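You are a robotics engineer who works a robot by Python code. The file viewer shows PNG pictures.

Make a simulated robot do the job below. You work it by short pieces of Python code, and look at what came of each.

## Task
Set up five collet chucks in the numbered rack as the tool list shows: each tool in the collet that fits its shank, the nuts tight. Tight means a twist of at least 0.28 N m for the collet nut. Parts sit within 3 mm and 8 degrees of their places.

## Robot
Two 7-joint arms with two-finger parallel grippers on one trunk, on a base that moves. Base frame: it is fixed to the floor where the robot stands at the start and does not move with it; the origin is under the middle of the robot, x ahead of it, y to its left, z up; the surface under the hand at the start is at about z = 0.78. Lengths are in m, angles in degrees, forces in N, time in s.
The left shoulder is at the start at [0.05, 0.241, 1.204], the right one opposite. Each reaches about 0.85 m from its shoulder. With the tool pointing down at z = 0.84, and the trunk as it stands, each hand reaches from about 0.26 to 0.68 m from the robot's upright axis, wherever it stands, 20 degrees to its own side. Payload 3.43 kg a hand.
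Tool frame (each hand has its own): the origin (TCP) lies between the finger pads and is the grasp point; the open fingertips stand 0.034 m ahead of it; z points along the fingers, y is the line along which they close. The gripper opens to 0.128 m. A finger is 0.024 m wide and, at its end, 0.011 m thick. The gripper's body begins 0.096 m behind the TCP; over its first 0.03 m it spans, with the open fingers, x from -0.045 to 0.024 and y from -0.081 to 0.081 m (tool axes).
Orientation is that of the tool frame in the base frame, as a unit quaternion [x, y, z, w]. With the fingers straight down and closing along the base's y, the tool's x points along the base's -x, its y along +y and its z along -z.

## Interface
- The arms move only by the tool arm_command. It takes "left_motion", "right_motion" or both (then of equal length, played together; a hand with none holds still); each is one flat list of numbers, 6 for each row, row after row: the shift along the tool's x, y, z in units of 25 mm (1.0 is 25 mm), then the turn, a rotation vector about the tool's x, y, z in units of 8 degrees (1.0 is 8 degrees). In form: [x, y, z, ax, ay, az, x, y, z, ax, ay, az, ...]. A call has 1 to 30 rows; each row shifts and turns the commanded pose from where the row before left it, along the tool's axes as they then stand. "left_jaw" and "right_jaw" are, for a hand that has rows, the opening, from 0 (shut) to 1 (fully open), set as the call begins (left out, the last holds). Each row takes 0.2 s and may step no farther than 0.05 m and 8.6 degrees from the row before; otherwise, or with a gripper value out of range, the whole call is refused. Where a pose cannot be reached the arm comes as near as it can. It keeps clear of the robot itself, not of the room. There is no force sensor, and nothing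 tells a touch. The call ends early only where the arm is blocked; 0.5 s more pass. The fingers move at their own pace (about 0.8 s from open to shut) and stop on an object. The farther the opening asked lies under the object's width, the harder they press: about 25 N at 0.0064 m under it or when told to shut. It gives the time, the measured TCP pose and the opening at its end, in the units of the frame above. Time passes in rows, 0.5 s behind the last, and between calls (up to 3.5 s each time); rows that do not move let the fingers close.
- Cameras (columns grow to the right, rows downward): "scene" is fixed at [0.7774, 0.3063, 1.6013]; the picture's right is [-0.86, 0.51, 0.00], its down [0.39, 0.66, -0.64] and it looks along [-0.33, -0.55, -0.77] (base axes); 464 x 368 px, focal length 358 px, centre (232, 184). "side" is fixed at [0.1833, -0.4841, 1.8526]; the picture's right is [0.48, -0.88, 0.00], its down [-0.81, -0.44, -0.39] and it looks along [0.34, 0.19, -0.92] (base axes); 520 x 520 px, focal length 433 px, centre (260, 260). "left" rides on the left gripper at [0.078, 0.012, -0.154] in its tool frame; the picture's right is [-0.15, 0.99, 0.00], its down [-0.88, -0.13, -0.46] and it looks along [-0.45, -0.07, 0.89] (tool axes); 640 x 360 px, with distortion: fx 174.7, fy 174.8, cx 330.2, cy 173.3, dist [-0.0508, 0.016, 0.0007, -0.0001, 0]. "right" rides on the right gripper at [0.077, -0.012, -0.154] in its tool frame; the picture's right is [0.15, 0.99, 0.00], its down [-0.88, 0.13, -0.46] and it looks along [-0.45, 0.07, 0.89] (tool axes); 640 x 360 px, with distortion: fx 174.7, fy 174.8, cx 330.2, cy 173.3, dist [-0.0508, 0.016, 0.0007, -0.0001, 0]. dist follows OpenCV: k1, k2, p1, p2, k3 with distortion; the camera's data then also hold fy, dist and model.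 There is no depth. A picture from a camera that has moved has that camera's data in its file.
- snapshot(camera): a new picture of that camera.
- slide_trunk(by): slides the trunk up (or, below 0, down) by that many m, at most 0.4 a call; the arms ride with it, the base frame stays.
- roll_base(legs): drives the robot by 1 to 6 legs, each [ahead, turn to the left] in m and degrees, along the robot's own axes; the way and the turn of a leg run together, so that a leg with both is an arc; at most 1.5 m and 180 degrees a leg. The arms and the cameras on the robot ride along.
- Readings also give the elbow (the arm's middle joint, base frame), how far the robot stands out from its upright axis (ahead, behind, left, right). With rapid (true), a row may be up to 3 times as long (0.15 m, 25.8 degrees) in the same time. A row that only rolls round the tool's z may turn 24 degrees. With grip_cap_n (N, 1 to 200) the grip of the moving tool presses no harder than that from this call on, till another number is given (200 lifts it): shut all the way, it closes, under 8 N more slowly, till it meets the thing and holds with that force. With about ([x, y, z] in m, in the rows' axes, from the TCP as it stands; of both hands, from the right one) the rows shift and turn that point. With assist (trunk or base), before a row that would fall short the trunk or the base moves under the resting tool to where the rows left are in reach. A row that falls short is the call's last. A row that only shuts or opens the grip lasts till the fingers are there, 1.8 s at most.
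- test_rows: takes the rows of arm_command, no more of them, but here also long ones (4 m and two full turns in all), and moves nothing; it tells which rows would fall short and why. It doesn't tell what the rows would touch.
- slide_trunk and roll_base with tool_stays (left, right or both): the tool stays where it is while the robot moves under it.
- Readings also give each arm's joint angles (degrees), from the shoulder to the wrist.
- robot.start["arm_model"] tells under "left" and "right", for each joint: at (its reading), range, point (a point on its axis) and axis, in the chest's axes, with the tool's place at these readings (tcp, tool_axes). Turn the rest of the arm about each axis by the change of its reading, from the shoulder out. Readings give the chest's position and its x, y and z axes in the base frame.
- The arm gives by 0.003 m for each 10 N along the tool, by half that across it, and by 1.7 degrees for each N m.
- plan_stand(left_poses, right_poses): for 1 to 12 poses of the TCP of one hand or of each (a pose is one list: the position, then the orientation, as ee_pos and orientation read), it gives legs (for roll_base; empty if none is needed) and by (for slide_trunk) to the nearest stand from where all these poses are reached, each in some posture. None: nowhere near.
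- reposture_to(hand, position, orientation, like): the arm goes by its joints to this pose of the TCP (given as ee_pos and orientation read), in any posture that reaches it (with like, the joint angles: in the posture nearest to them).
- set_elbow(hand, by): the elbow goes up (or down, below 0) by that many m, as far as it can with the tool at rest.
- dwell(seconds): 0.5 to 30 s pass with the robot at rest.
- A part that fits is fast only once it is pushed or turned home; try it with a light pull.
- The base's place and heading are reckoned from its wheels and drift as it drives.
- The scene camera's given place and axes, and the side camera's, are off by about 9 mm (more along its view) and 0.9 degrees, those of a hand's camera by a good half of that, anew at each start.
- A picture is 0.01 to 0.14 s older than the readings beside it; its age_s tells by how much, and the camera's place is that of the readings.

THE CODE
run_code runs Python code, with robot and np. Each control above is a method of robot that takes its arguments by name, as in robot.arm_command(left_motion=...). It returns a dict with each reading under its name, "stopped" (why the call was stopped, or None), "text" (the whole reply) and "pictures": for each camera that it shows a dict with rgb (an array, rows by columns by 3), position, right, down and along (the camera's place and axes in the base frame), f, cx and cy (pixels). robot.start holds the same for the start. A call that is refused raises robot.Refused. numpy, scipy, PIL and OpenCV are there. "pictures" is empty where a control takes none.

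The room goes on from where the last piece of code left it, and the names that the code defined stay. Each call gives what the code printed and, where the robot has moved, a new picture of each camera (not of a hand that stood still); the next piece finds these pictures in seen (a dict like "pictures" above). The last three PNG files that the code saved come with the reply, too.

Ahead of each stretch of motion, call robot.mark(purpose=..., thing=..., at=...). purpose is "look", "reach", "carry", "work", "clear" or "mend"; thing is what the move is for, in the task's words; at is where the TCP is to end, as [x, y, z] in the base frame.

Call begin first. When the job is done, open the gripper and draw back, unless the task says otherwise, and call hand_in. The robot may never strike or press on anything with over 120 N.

Request:
begin()

```text
The code runs in /workdir/runs/start0.
time_s: 0.0
left_ee_pos: [0.4404, 0.0276, 1.1487]
left_orientation: [0.0, 1.0, 0.0, 0.0]
left_finger_gap: 0.1282
left_joint angles: [121.8, 14.1, -99.4, 83.9, -59.4, 92.4, -112.0]
left_elbow: [0.3121, 0.2966, 1.3664]
right_ee_pos: [0.3796, -0.3378, 1.0351]
right_orientation: [0.001, 1.0, 0.0, 0.001]
right_finger_gap: 0.1279
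right_joint angles: [-19.9, 131.3, 13.3, 117.7, 121.5, -64.0, 32.7]
right_elbow: [0.1394, -0.4737, 1.3917]
trunk travel left (down, up): [-0.375, 0.026]
robot x, y, heading: [0.0048, -0.0025, 0.1]
stands out: [0.485, 0.28, 0.36, 0.545]
chest position: [0.0002, -0.0008, 1.2031]
chest axes: [[1.0, 0.0, 0.0], [0.0, 1.0, 0.0], [0.0, 0.0, 1.0]]
at 0 s; pictures: scene, right, left, side
```

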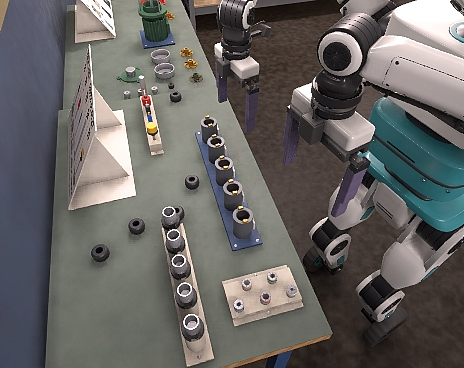

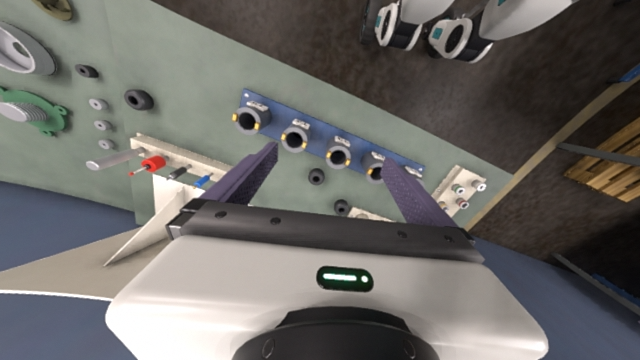

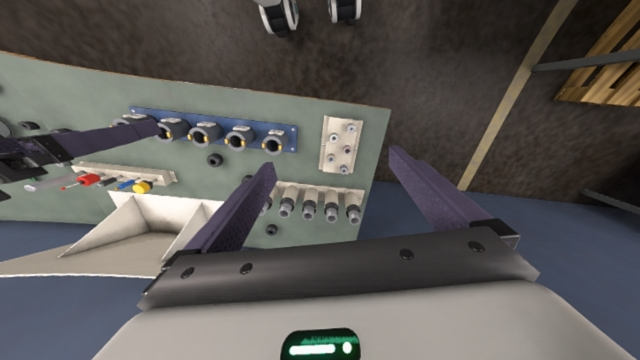

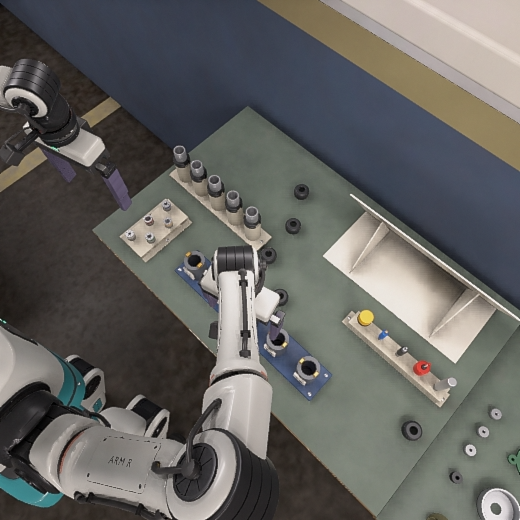

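```python
from PIL import Image
import cv2, json
print(robot.start.keys())
P=robot.start['pictures']
for k,v in P.items():
    print(k,{a:(b if a!='rgb' else b.shape) for a,b in v.items()})
def crop(p,box,s,name):
    im=Image.fromarray(p['rgb'] if isinstance(p,dict) else p).crop(box)
    im=im.resize((int(im.width*s),int(im.height*s)),Image.BICUBIC); im.save(name)
crop(P['scene'],(40,20,340,368),3.5,'a.png')
crop(P['side'],(80,90,520,520),2.6,'b.png')
crop(P['right'],(0,0,640,360),2.2,'c.png')
print(robot.start['arm_model'])
print(robot.start['text'])
```

```text
dict_keys(['stopped', 'text', 'time_s', 'left_ee_pos', 'left_orientation', 'left_finger_gap', 'left_joint angles', 'left_elbow', 'right_ee_pos', 'right_orientation', 'right_finger_gap', 'right_joint angles', 'right_elbow', 'trunk travel left (down, up)', 'robot x, y, heading', 'stands out', 'chest position', 'chest axes', 'pictures', 'arm_model'])
scene {'position': array([0.7774, 0.3063, 1.6013]), 'right': array([-0.862 ,  0.5069,  0.    ]), 'down': array([ 0.3882,  0.6601, -0.6431]), 'along': array([-0.326 , -0.5543, -0.7658]), 'f': 358.4, 'cx': 232.0, 'cy': 184.0, 'age_s': 0.101, 'rgb': (368, 464, 3)}
right {'position': array([ 0.3016, -0.3487,  1.1881]), 'right': array([-0.1452,  0.9894, -0.0013]), 'down': array([0.8801, 0.1297, 0.4566]), 'along': array([ 0.4519,  0.0651, -0.8897]), 'f': 174.7, 'cx': 330.2, 'cy': 173.3, 'fy': 174.8, 'dist': array([-0.0508,  0.016 ,  0.0007, -0.0001,  0.    ]), 'model': 'radial', 'age_s': 0.107, 'rgb': (360, 640, 3)}
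left {'position': array([0.3625, 0.0369, 1.3025]), 'right': array([ 0.1445,  0.9895, -0.0012]), 'down': array([ 0.881 , -0.1281,  0.4555]), 'along': array([ 0.4505, -0.0668, -0.8903]), 'f': 174.7, 'cx': 330.2, 'cy': 173.3, 'fy': 174.8, 'dist': array([-0.0508,  0.016 ,  0.0007, -0.0001,  0.    ]), 'model': 'radial', 'age_s': 0.111, 'rgb': (360, 640, 3)}
side {'position': array([ 0.1833, -0.4841,  1.8526]), 'right': array([ 0.4773, -0.8788,  0.    ]), 'down': array([-0.8083, -0.439 , -0.3923]), 'along': array([ 0.3447,  0.1872, -0.9198]), 'f': 433.0, 'cx': 260.0, 'cy': 260.0, 'age_s': 0.093, 'rgb': (520, 520, 3)}
{'left': {'at': [121.79, 14.1, -99.37, 83.94, -59.38, 92.36, -111.99], 'range': [[-66.0, 170.0], [-23.0, 147.0], [-147.0, 147.0], [2.0, 144.0], [-164.0, 164.0], [-115.0, 115.0], [-172.0, 172.0]], 'point': [[0.05, 0.1768, 0.0], [0.05, 0.2412, 0.0], [0.1267, 0.2638, 0.0475], [0.3113, 0.2976, 0.1582], [0.3632, 0.2155, 0.1724], [0.4398, 0.0267, 0.181], [0.4398, 0.0266, 0.126]], 'axis': [[0.0, -1.0, 0.0], [-0.5268, 0.0, 0.85], [-0.8243, -0.2437, -0.511], [0.4861, 0.1579, -0.8595], [-0.3756, 0.9258, -0.0423], [0.9267, 0.3759, 0.0005], [-0.0008, 0.0008, 1.0]], 'slides': [False, False, False, False, False, False, False], 'tcp': [0.44, 0.0265, -0.055], 'tool_axes': [[-1.0, -0.0016, -0.0008], [-0.0016, 1.0, -0.0008], [0.0008, -0.0008, -1.0]]}, 'right': {'at': [-19.91, 131.27, 13.32, 117.72, 121.49, -63.99, 32.69], 'range': [[-66.0, 170.0], [-23.0, 147.0], [-147.0, 147.0], [2.0, 144.0], [-164.0, 164.0], [-115.0, 115.0], [-172.0, 172.0]], 'point': [[0.05, -0.1767, 0.0], [0.05, -0.2411, 0.0], [0.0709, -0.3111, 0.0577], [0.1391, -0.4711, 0.1889], [0.2249, -0.4365, 0.1563], [0.3794, -0.3378, 0.067], [0.3795, -0.3378, 0.012]], 'axis': [[0.0, -1.0, 0.0], [-0.9402, 0.0, 0.3406], [0.2246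, -0.7517, 0.6201], [0.0325, 0.6418, 0.7662], [0.7576, 0.4842, -0.4377], [0.5389, -0.8424, 0.001], [0.0013, -0.0003, -1.0]], 'slides': [False, False, False, False, False, False, False], 'tcp': [0.3797, -0.3378, -0.169], 'tool_axes': [[-1.0, 0.0013, -0.0013], [0.0013, 1.0, -0.0003], [0.0013, -0.0003, -1.0]]}}
time_s: 0.0
left_ee_pos: [0.4404, 0.0276, 1.1487]
left_orientation: [0.0, 1.0, 0.0, 0.0]
left_finger_gap: 0.1282
left_joint angles: [121.8, 14.1, -99.4, 83.9, -59.4, 92.4, -112.0]
left_elbow: [0.3121, 0.2966, 1.3664]
right_ee_pos: [0.3796, -0.3378, 1.0351]
right_orientation: [0.001, 1.0, 0.0, 0.001]
right_finger_gap: 0.1279
right_joint angles: [-19.9, 131.3, 13.3, 117.7, 121.5, -64.0, 32.7]
right_elbow: [0.1394, -0.4737, 1.3917]
trunk travel left (down, up): [-0.375, 0.026]
robot x, y, heading: [0.0048, -0.0025, 0.1]
stands out: [0.485, 0.28, 0.36, 0.545]
chest position: [0.0002, -0.0008, 1.2031]
chest axes: [[1.0, 0.0, 0.0], [0.0, 1.0, 0.0], [0.0, 0.0, 1.0]]
at 0 s; pictures: a.png, b.png, c.png
```

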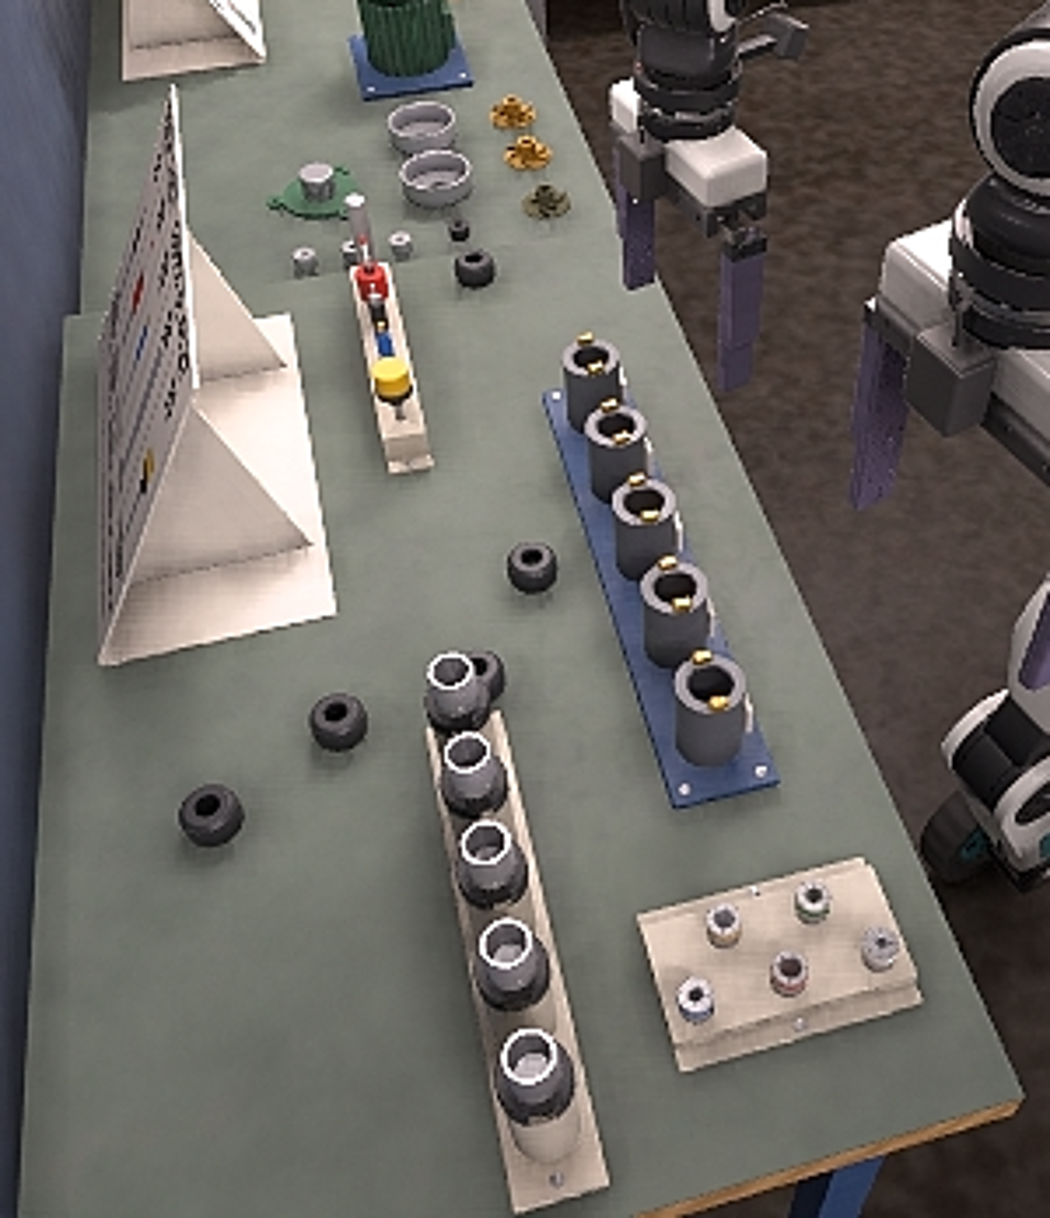

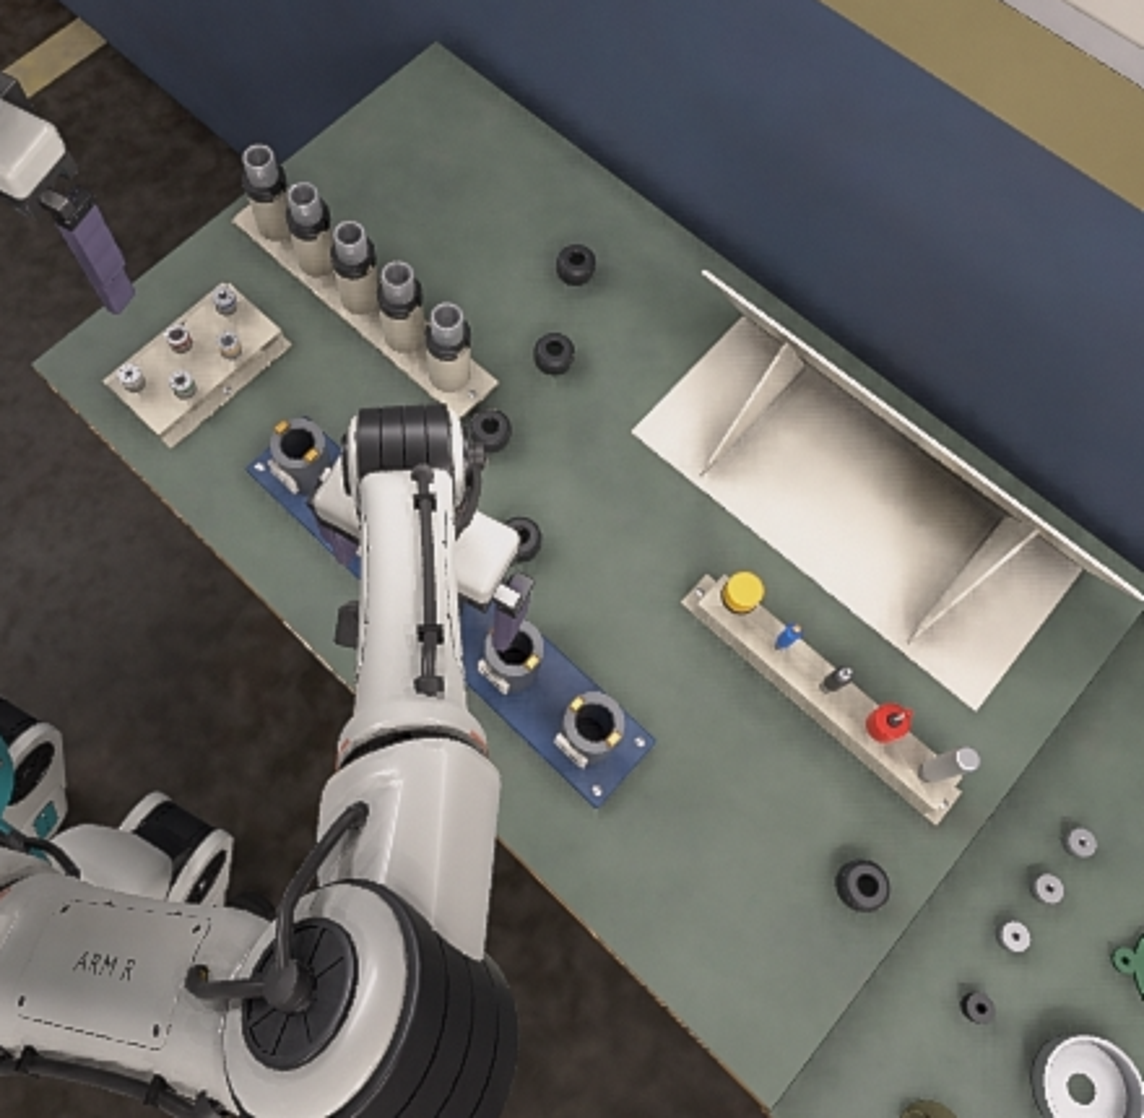

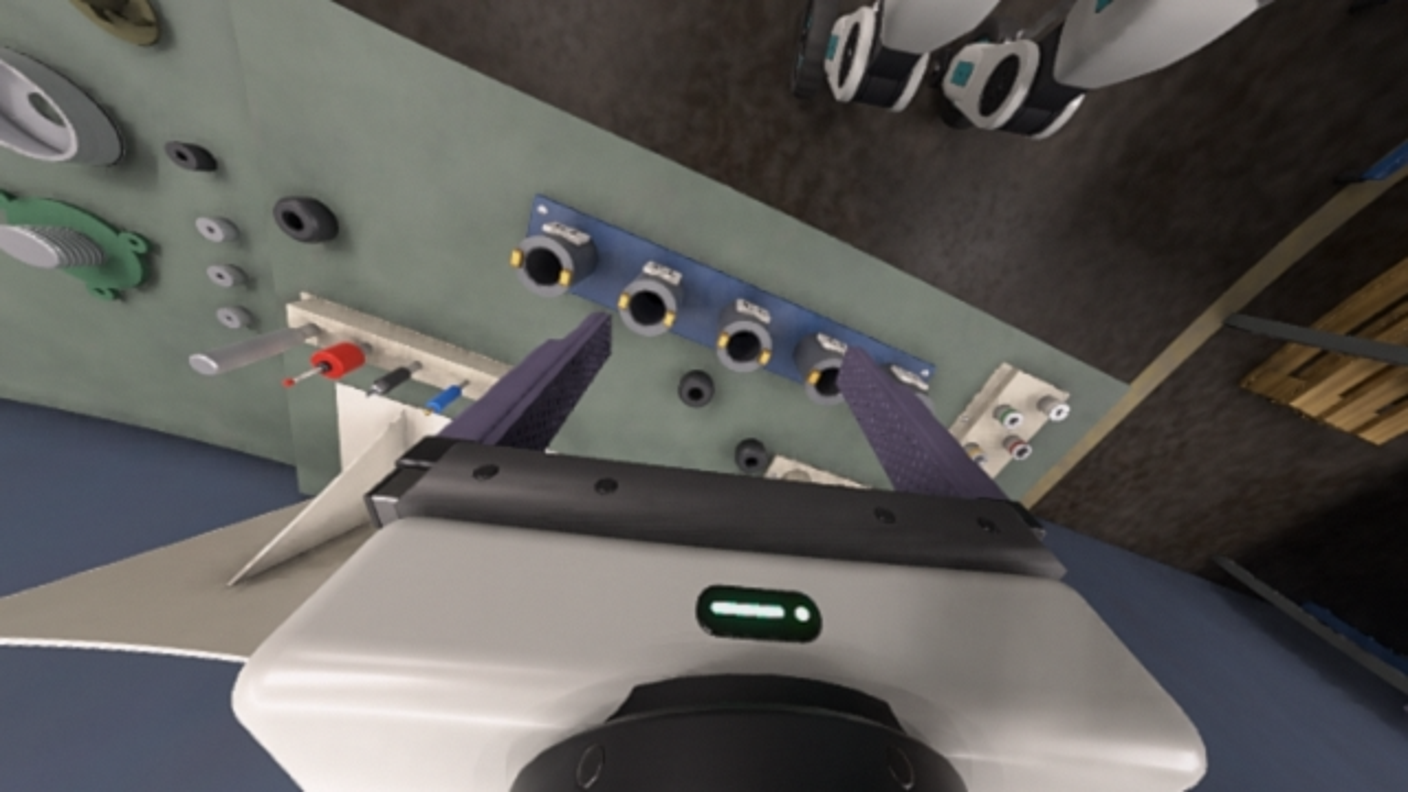

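```python
crop(P['scene'],(60,35,140,220),7,'a.png')
crop(P['left'],(0,60,420,300),3.3,'b.png')
def ray(p,u,v):
    if 'dist' in p:
        K=np.array([[p['f'],0,p['cx']],[0,p['fy'],p['cy']],[0,0,1]])
        x,y=cv2.undistortPointsIter(np.array([[[u,v]]],float),K,np.array(p['dist']),None,None,(cv2.TERM_CRITERIA_COUNT|cv2.TERM_CRITERIA_EPS,100,1e-9))[0,0]
    else:
        x,y=(u-p['cx'])/p['f'],(v-p['cy'])/p['f']
    d=p['right']*x+p['down']*y+p['along']
    return np.array(p['position']),d/np.linalg.norm(d)
def onz(p,u,v,z):
    o,d=ray(p,u,v); return o+d*(z-o[2])/d[2]
def proj(p,X):
    X=np.atleast_2d(X)-p['position']
    x=X@p['right']/(X@p['along']); y=X@p['down']/(X@p['along'])
    if 'dist' in p:
        k1,k2,p1,p2,k3=p['dist']; r2=x*x+y*y; f=1+k1*r2+k2*r2**2+k3*r2**3
        x,y=x*f+2*p1*x*y+p2*(r2+2*x*x), y*f+p1*(r2+2*y*y)+2*p2*x*y
    return np.stack([p['cx']+p['f']*x,p['cy']+p.get('fy',p['f'])*y],-1)
def tri(obs):
    A=np.zeros((3,3));b=np.zeros(3)
    for p,u,v in obs:
        o,d=ray(p,u,v);M=np.eye(3)-np.outer(d,d);A+=M;b+=M@o
    X=np.linalg.solve(A,b)
    return X,[np.round(proj(p,X)[0]-[u,v],1) for p,u,v in obs]
S=P['scene'];D=P['side']
def sc(x,y): return (S,40+x/3.5,20+y/3.5)
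def sd(x,y): return (D,80+x/2.6,90+y/2.6)
for n,o in dict(bt1=[sc(197,385),sd(705,272)],base1=[sc(335,613),sd(633,431)],base2=[sc(291,315),sd(978,709)],
   nut=[sc(210,803),sd(577,257)],nut2=[sc(338,710),sd(555,347)],nutfar=[sc(474,261),sd(868,884)],ch1=[sc(528,1055),sd(259,155)],ch5=[sc(450,669),sd(449,316)],
   rackL=[sc(711,684),sd(297,442)],rackR=[sc(591,357),sd(594,721)],yel=[sc(392,375),sd(744,590)],steel=[sc(356,202),sd(966,760)],col=[sc(695,993),sd(225,293)],corner=[sc(1021,1098),sd(35,365)]).items():
    print(n,tri(o))
```

```text
bt1 (array([ 0.72736642, -0.41857368,  1.02770868]), [array([0.1, 0.1]), array([ 0.1, -0.1])])
base1 (array([ 0.68835735, -0.40988547,  0.76021493]), [array([0.4, 0.1]), array([ 0.4, -0.2])])
base2 (array([ 0.58405536, -0.82607102,  0.75271732]), [array([-0., -0.]), array([-0. ,  0.1])])
nut (array([ 0.83545167, -0.26664331,  0.78645949]), [array([-0.3, -0. ]), array([-0.2,  0.1])])
nut2 (array([ 0.72427448, -0.29614546,  0.78632328]), [array([0., 0.]), array([ 0., -0.])])
nutfar (array([ 0.38339964, -0.78449728,  0.77323894]), [array([0.7, 0.2]), array([ 1. , -0.5])])
ch1 (array([0.72290722, 0.05568495, 0.89535435]), [array([-0.,  0.]), array([-0.,  0.])])
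ch5 (array([ 0.65166592, -0.20940266,  0.89347867]), [array([0.3, 0.1]), array([ 0.2, -0.1])])
rackL (array([ 0.4828918, -0.1342051,  0.8457162]), [array([0.8, 0.1]), array([ 0.7, -0.3])])
rackR (array([ 0.38290919, -0.50580606,  0.84095218]), [array([1. , 0.2]), array([ 1.3, -0.7])])
yel (array([ 0.55370827, -0.57405185,  0.84356065]), [array([0.4, 0.1]), array([ 0.5, -0.3])])
steel (array([ 0.49474797, -0.79289413,  0.87945656]), [array([0.7, 0.2]), array([ 1. , -0.6])])
col (array([0.60482659, 0.04203791, 0.80303124]), [array([-0.1,  0. ]), array([-0.1,  0. ])])
corner (array([0.44854855, 0.19482068, 0.75992185]), [array([0.3, 0. ]), array([ 0.2, -0. ])])
at 0 s; pictures: a.png, b.png
```

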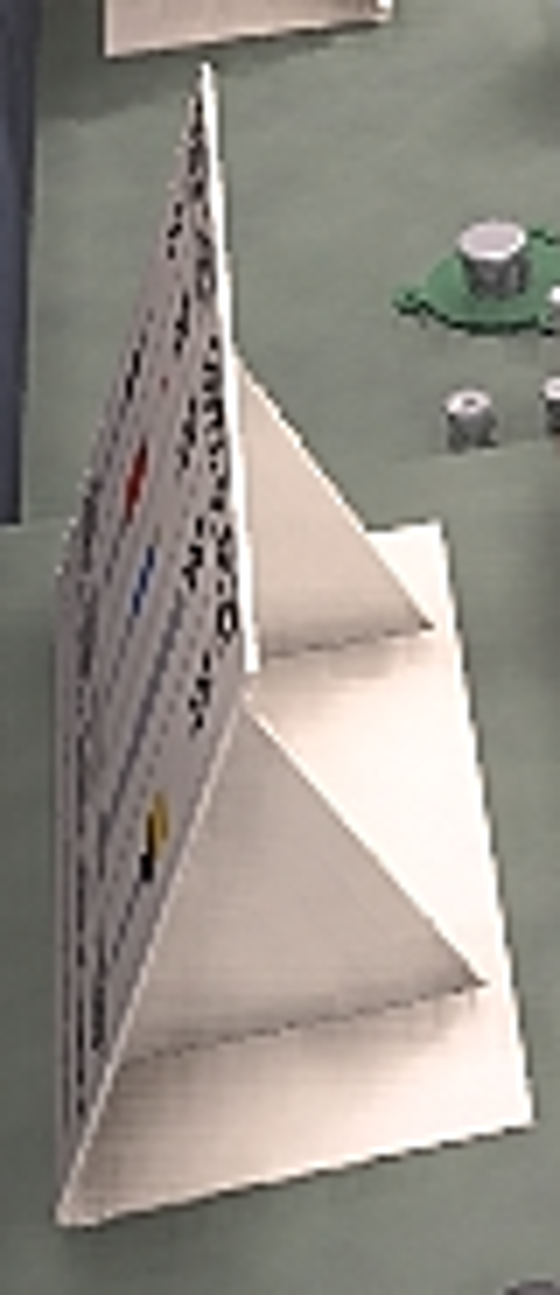

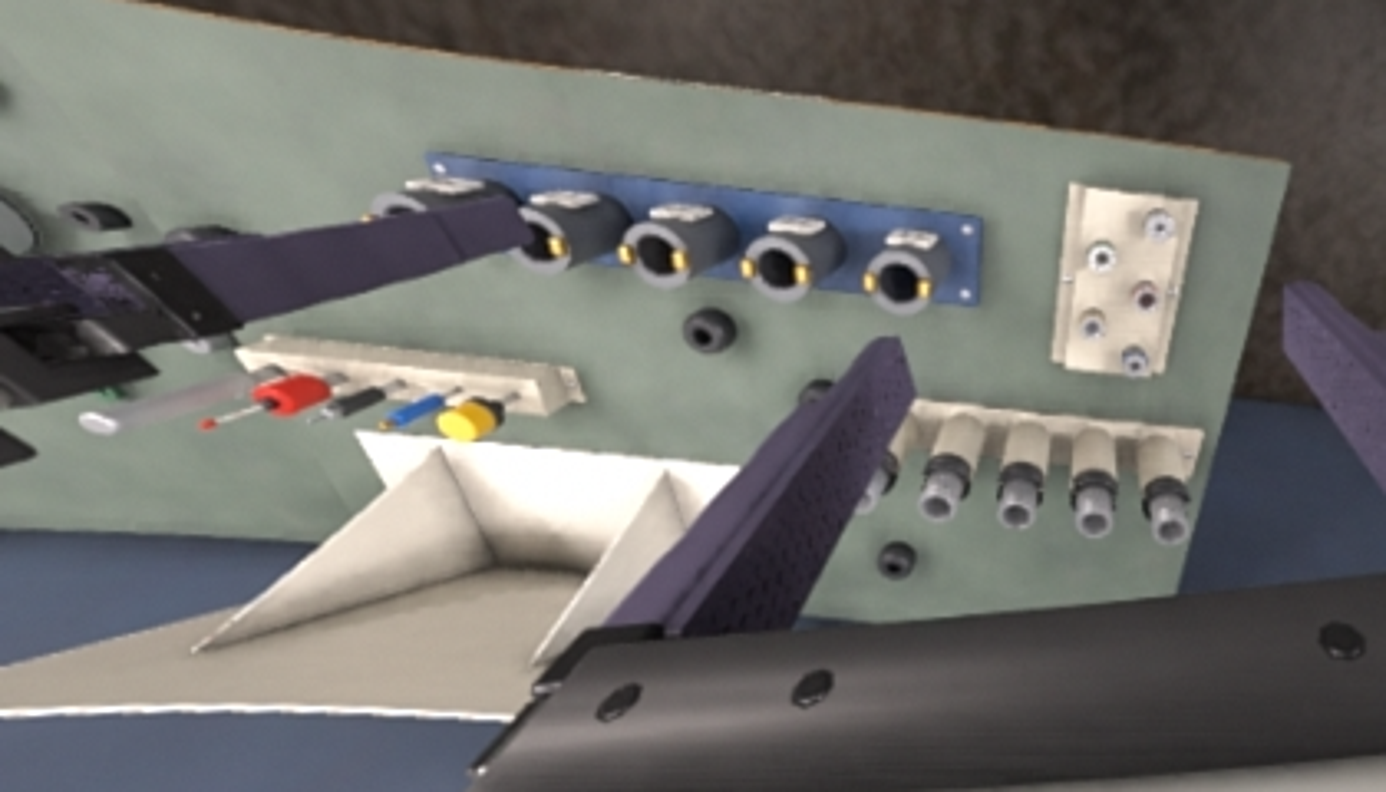

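```python
def q(x,y): return [60+x/7-0.5,35+y/7-0.5]
# corners: top-near, top-far, bottom-far, bottom-near
src=np.float32([q(247,672),q(203,65),q(57,575),q(57,1215)])
W,H=1300,800
# viewed from the wall side: near end (+y) is at the viewer's right... 
dst=np.float32([[W-50,50],[50,50],[50,H-50],[W-50,H-50]])
M=cv2.getPerspectiveTransform(src,dst)
w=cv2.warpPerspective(S['rgb'],M,(W,H),flags=cv2.INTER_CUBIC)
Image.fromarray(w).save('a.png')
s2=robot.snapshot(camera='scene')
print(s2.keys())
a=s2['pictures']['scene']['rgb']
print(np.abs(a.astype(int)-S['rgb']).mean())
```

```text
dict_keys(['stopped', 'text', 'taken', 'pictures'])
0.78835386994003
at 0 s; pictures: a.png
```

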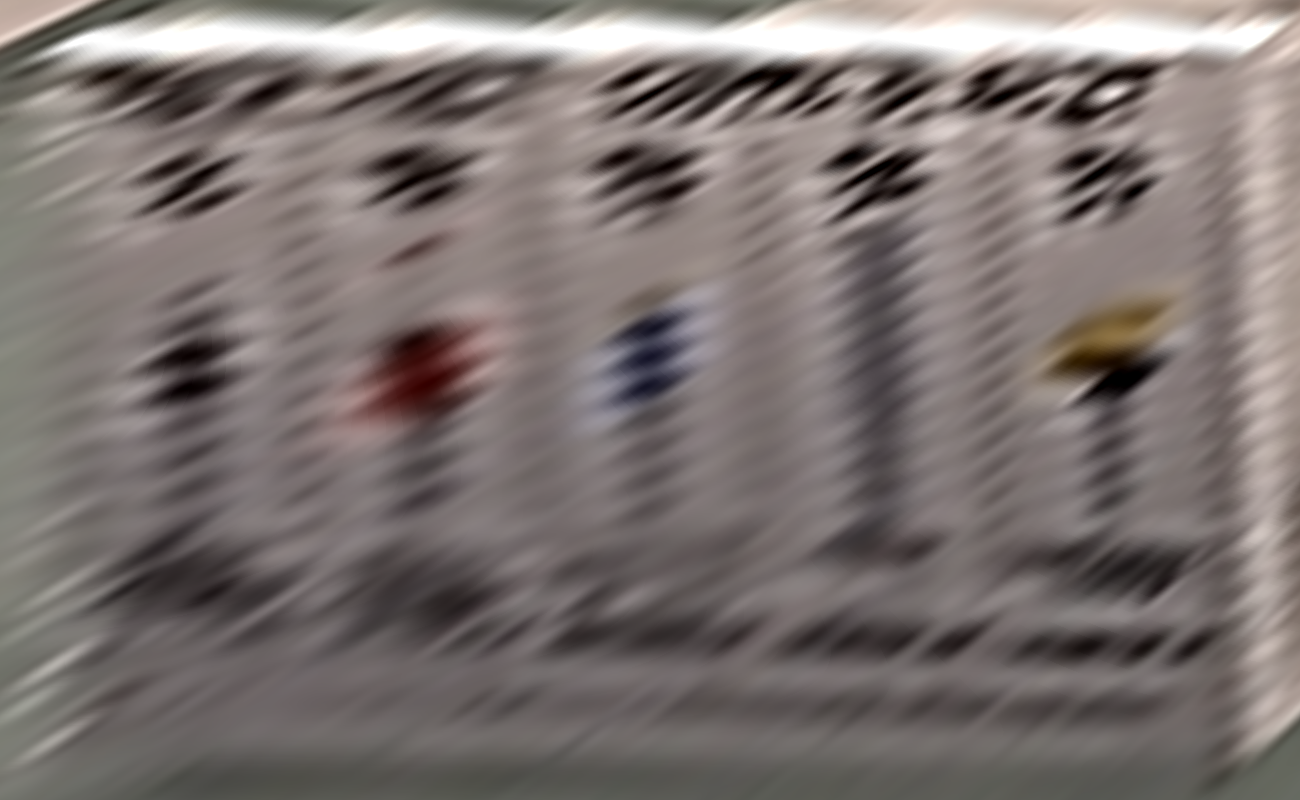

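```python
L0=P['left'];R0=P['right']
def lf(x,y): return (L0,x/3.3-0.35,60+y/3.3-0.35)
def rt(x,y): return (R0,x/2.2-0.27,y/2.2-0.27)
print('wheels',onz(L0,280,30,0.1),onz(L0,345,22,0.1),onz(R0,395,48,0.1),onz(R0,465,60,0.1))
for n,o in dict(corner=[lf(1288,161),rt(1130,384)],s1=[lf(439,168),rt(542,210)],s2=[lf(967,229),rt(926,372)],nut=[lf(705,332),rt(696,392)],steel=[lf(97,419),rt(204,364)],red=[lf(207,424),rt(289,382)]).items():
    print(n,tri(o))
print('back corner',onz(D,248,107,0.76), onz(S,63,110,0.76),onz(S,46,366,0.76))
print('board', onz(S,*q(57,1215),0.76),onz(S,*q(57,575),0.76), tri([(S,*q(203,65)),(D,525,323)]))
crop(S,(250,0,464,368),3,'a.png')
crop(D,(0,280,300,520),4,'b.png')
help(robot.plan_stand); help(robot.test_rows); help(robot.arm_command)
```

```text
wheels [ 0.04323    -0.20044928  0.1       ] [0.06137198 0.1614873  0.1       ] [ 0.07693105 -0.04090571  0.1       ] [0.06742041 0.35121285 0.1       ]
corner (array([0.44718458, 0.20294902, 0.75947989]), [array([ 0.1, -0.7]), array([-0.4,  0.6])])
s1 (array([ 0.34121173, -0.51275995,  0.81161599]), [array([0.2, 0.8]), array([ 0.3, -1.1])])
s2 (array([ 0.46076371, -0.08992905,  0.78580015]), [array([ 0. , -0.6]), array([-0.3,  0.6])])
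nut (array([ 0.51331588, -0.35393071,  0.80870859]), [array([ 0.1, -0.4]), array([-0.2,  0.4])])
steel (array([ 0.47293888, -0.72019798,  0.93891814]), [array([ 1.7, -1.2]), array([-2.3,  1.5])])
red (array([ 0.49138458, -0.68299644,  0.92470545]), [array([ 1.7, -1.6]), array([-2.2,  2. ])])
back corner [1.04638525 0.02875011 0.76      ] [ 0.77781829 -0.9291904   0.76      ] [ 1.02268565 -0.06503943  0.76      ]
board [ 0.87658259 -0.46577106  0.76      ] [ 0.77262986 -0.88183028  0.76      ] (array([ 0.62675864, -0.83783727,  1.02093237]), [array([0.5, 0.2]), array([ 0.7, -0.4])])
Help on function call in module __main__:

call(**given)

Help on function call in module __main__:

call(**given)

Help on function call in module __main__:

call(**given)
at 0 s; pictures: a.png, b.png
```

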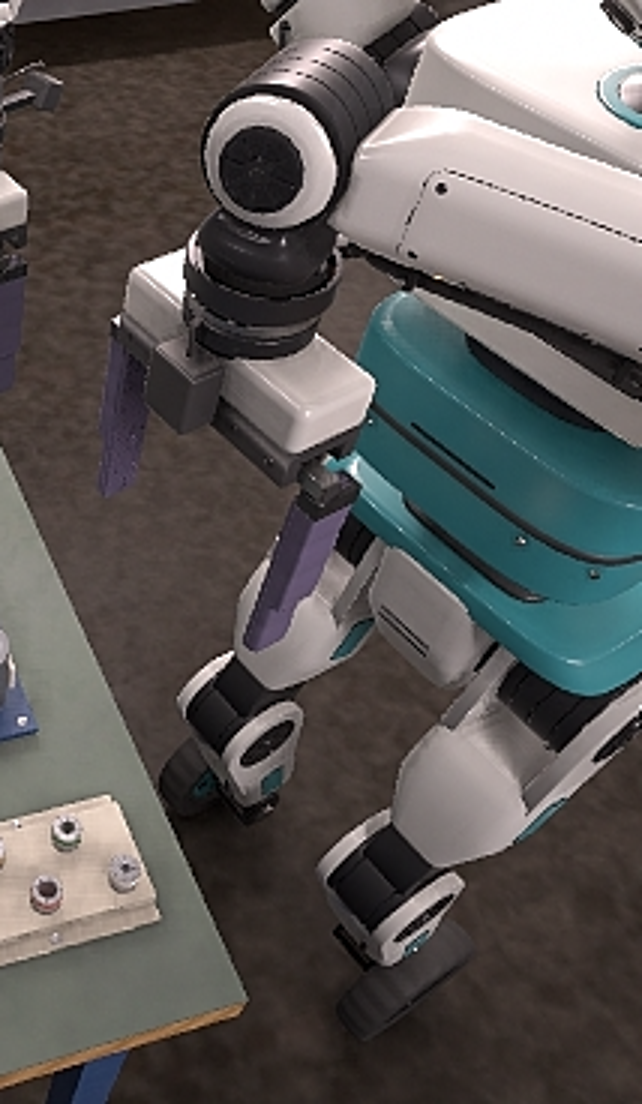

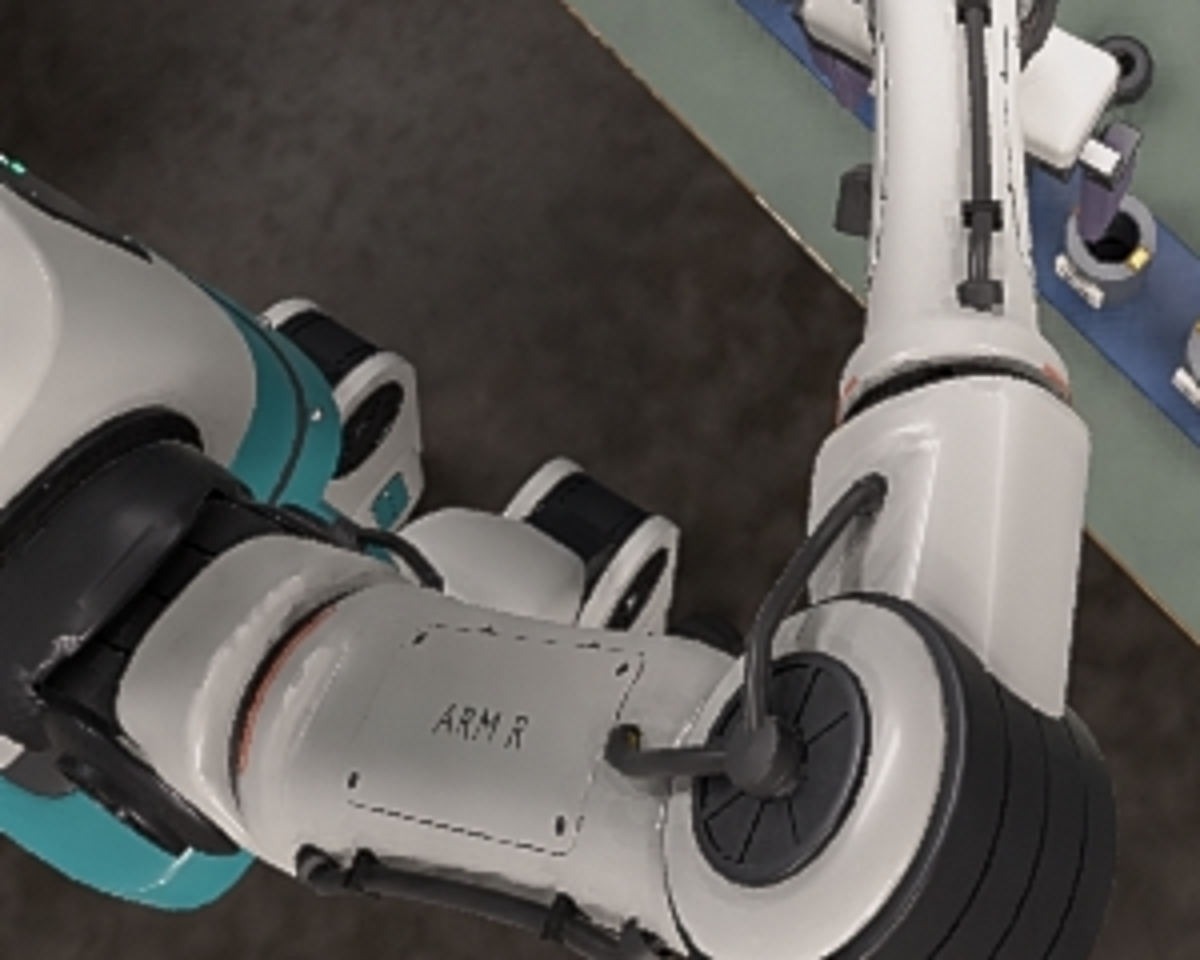

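```python
print('kneeR',tri([(S,250+225/3,690/3),(D,590/4,280+505/4)]))
print('kneeL',tri([(S,250+370/3,860/3),(D,325/4,280+340/4)]))
from PIL import ImageDraw
def gcrop(p,box,s,name=None,step=10,pts=None):
    rgb=p['rgb'] if isinstance(p,dict) else p
    im=Image.fromarray(rgb).crop(box); im=im.resize((int(im.width*s),int(im.height*s)),Image.BICUBIC)
    d=ImageDraw.Draw(im)
    for x in range((box[0]//step+1)*step,box[2],step):
        X=(x-box[0]+.5)*s; d.line([(X,0),(X,8)],fill=(255,255,0)); d.text((X+2,8),str(x),fill=(255,255,0))
    for y in range((box[1]//step+1)*step,box[3],step):
        Y=(y-box[1]+.5)*s; d.line([(0,Y),(8,Y)],fill=(255,255,0)); d.text((10,Y-5),str(y),fill=(255,255,0))
    if pts is not None:
        for u,v in np.atleast_2d(pts):
            X=(u-box[0]+.5)*s;Y=(v-box[1]+.5)*s; d.ellipse([X-1.2,Y-1.2,X+1.2,Y+1.2],fill=(0,255,0))
    if name: im.save(name)
    return im
gcrop(S,(150,190,320,368),7,'a.png')
gcrop(D,(110,135,290,300),7,'b.png')
gcrop(L0,(220,105,390,240),8,'c.png')
```

```text
kneeR (array([ 0.11690876, -0.13789145,  0.48356782]), [array([0.6, 0. ]), array([ 0.7, -0.2])])
kneeL (array([0.12022709, 0.1130811 , 0.48061344]), [array([1., 0.]), array([ 1. , -0.3])])
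at 0 s; pictures: a.png, b.png, c.png
```

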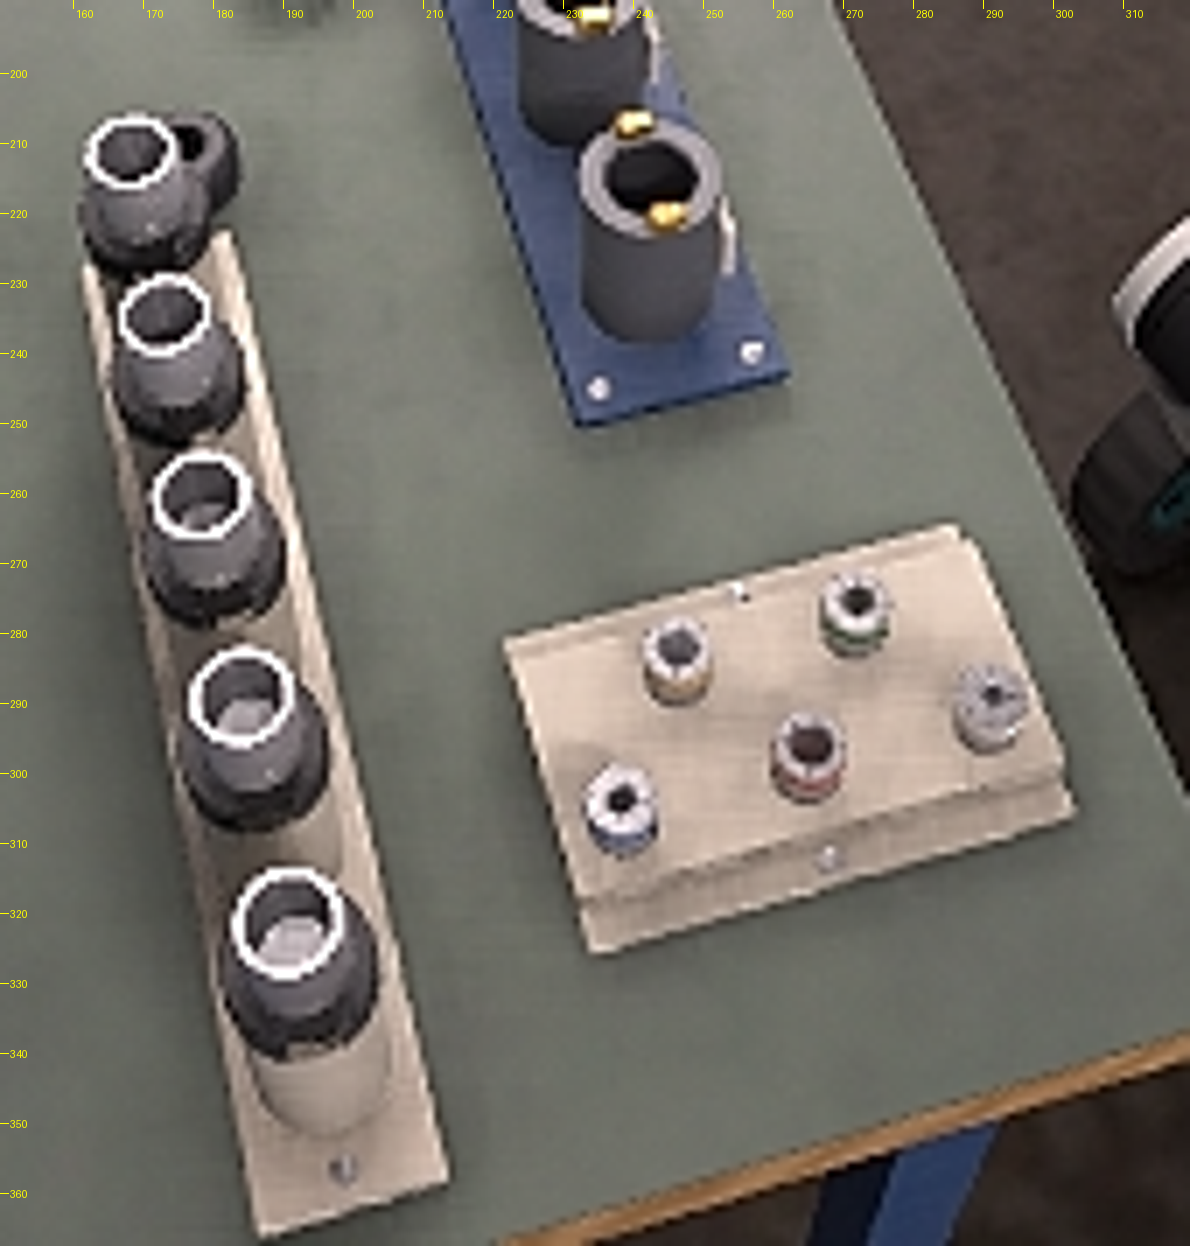

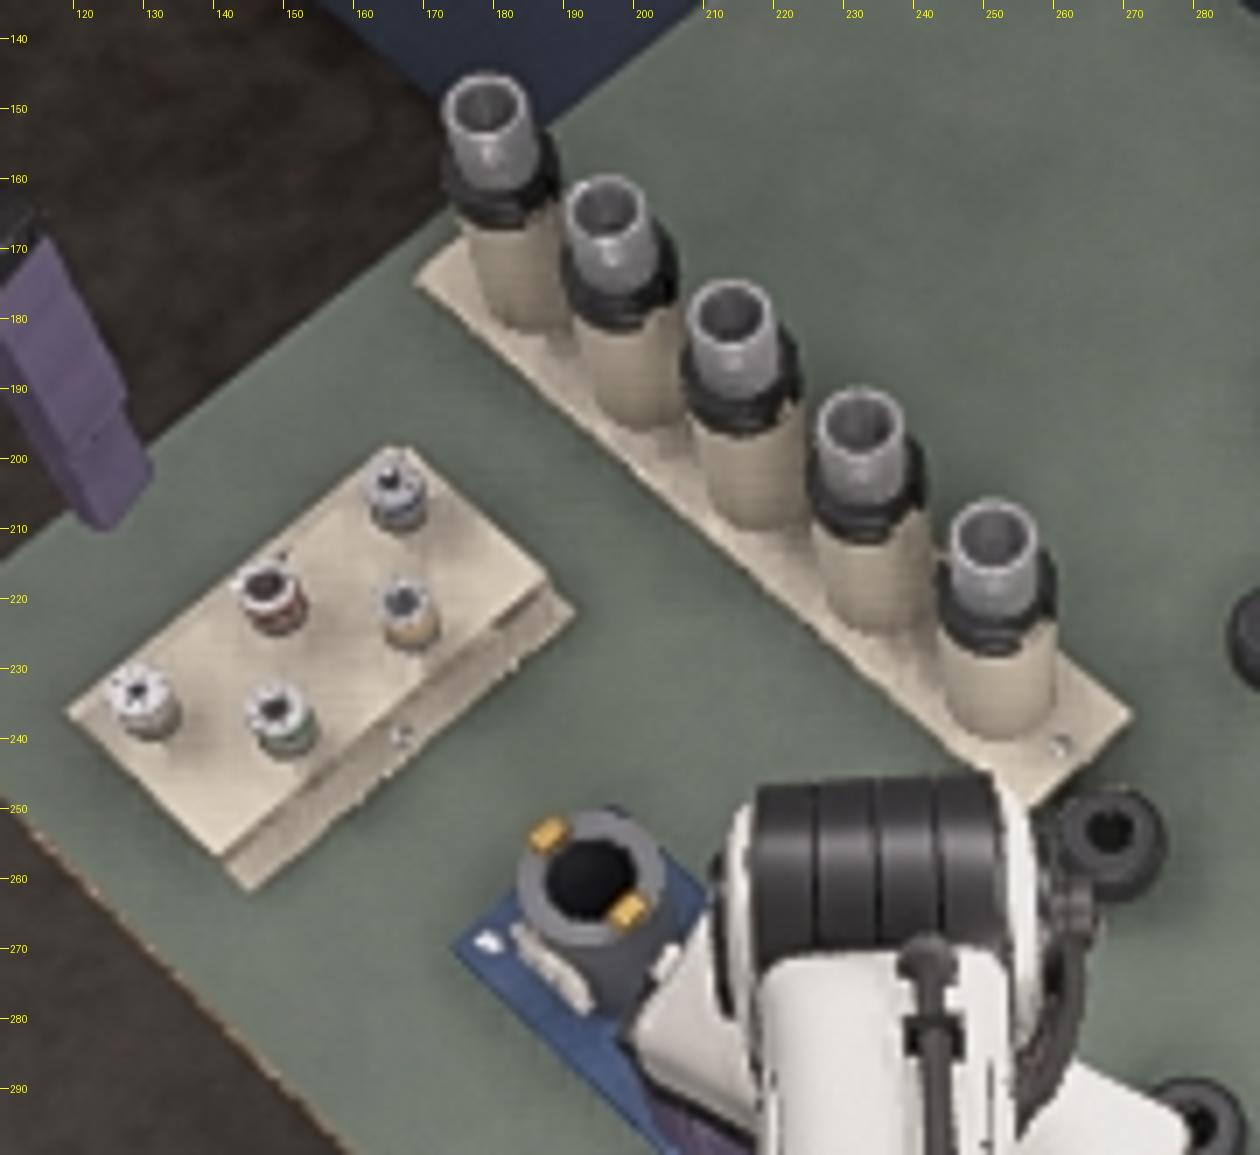

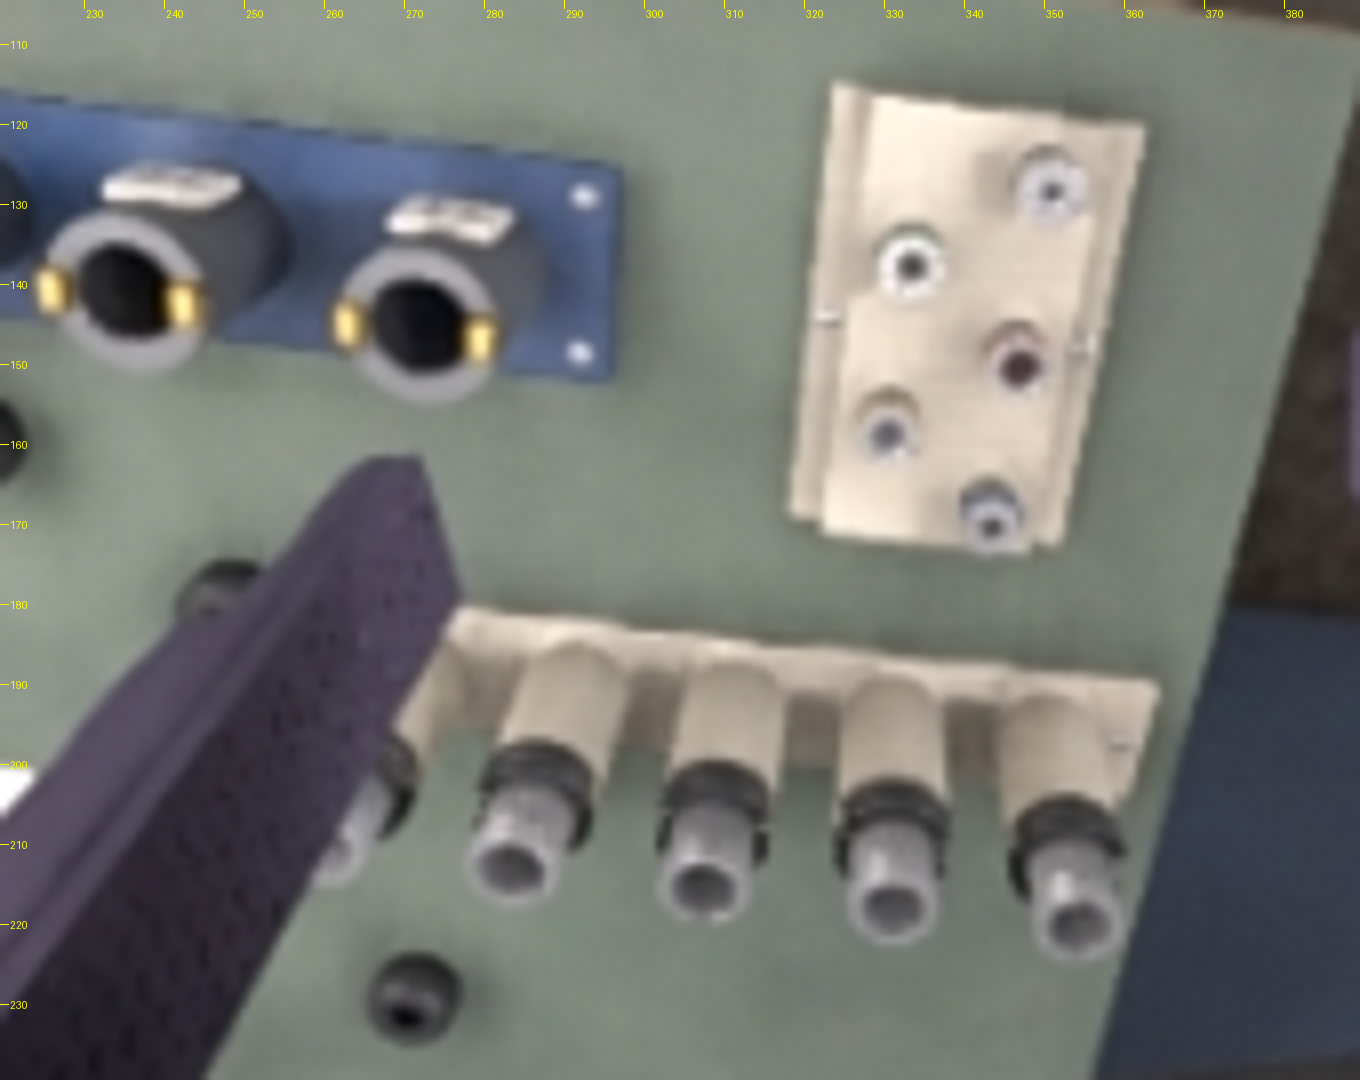

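```python
gcrop(S,(110,60,260,215),8,'a.png')
gcrop(D,(255,275,470,450),6,'b.png')
gcrop(R0,(70,70,500,230),3.5,'c.png',step=20)
```

```text
at 0 s; pictures: a.png, b.png, c.png
```

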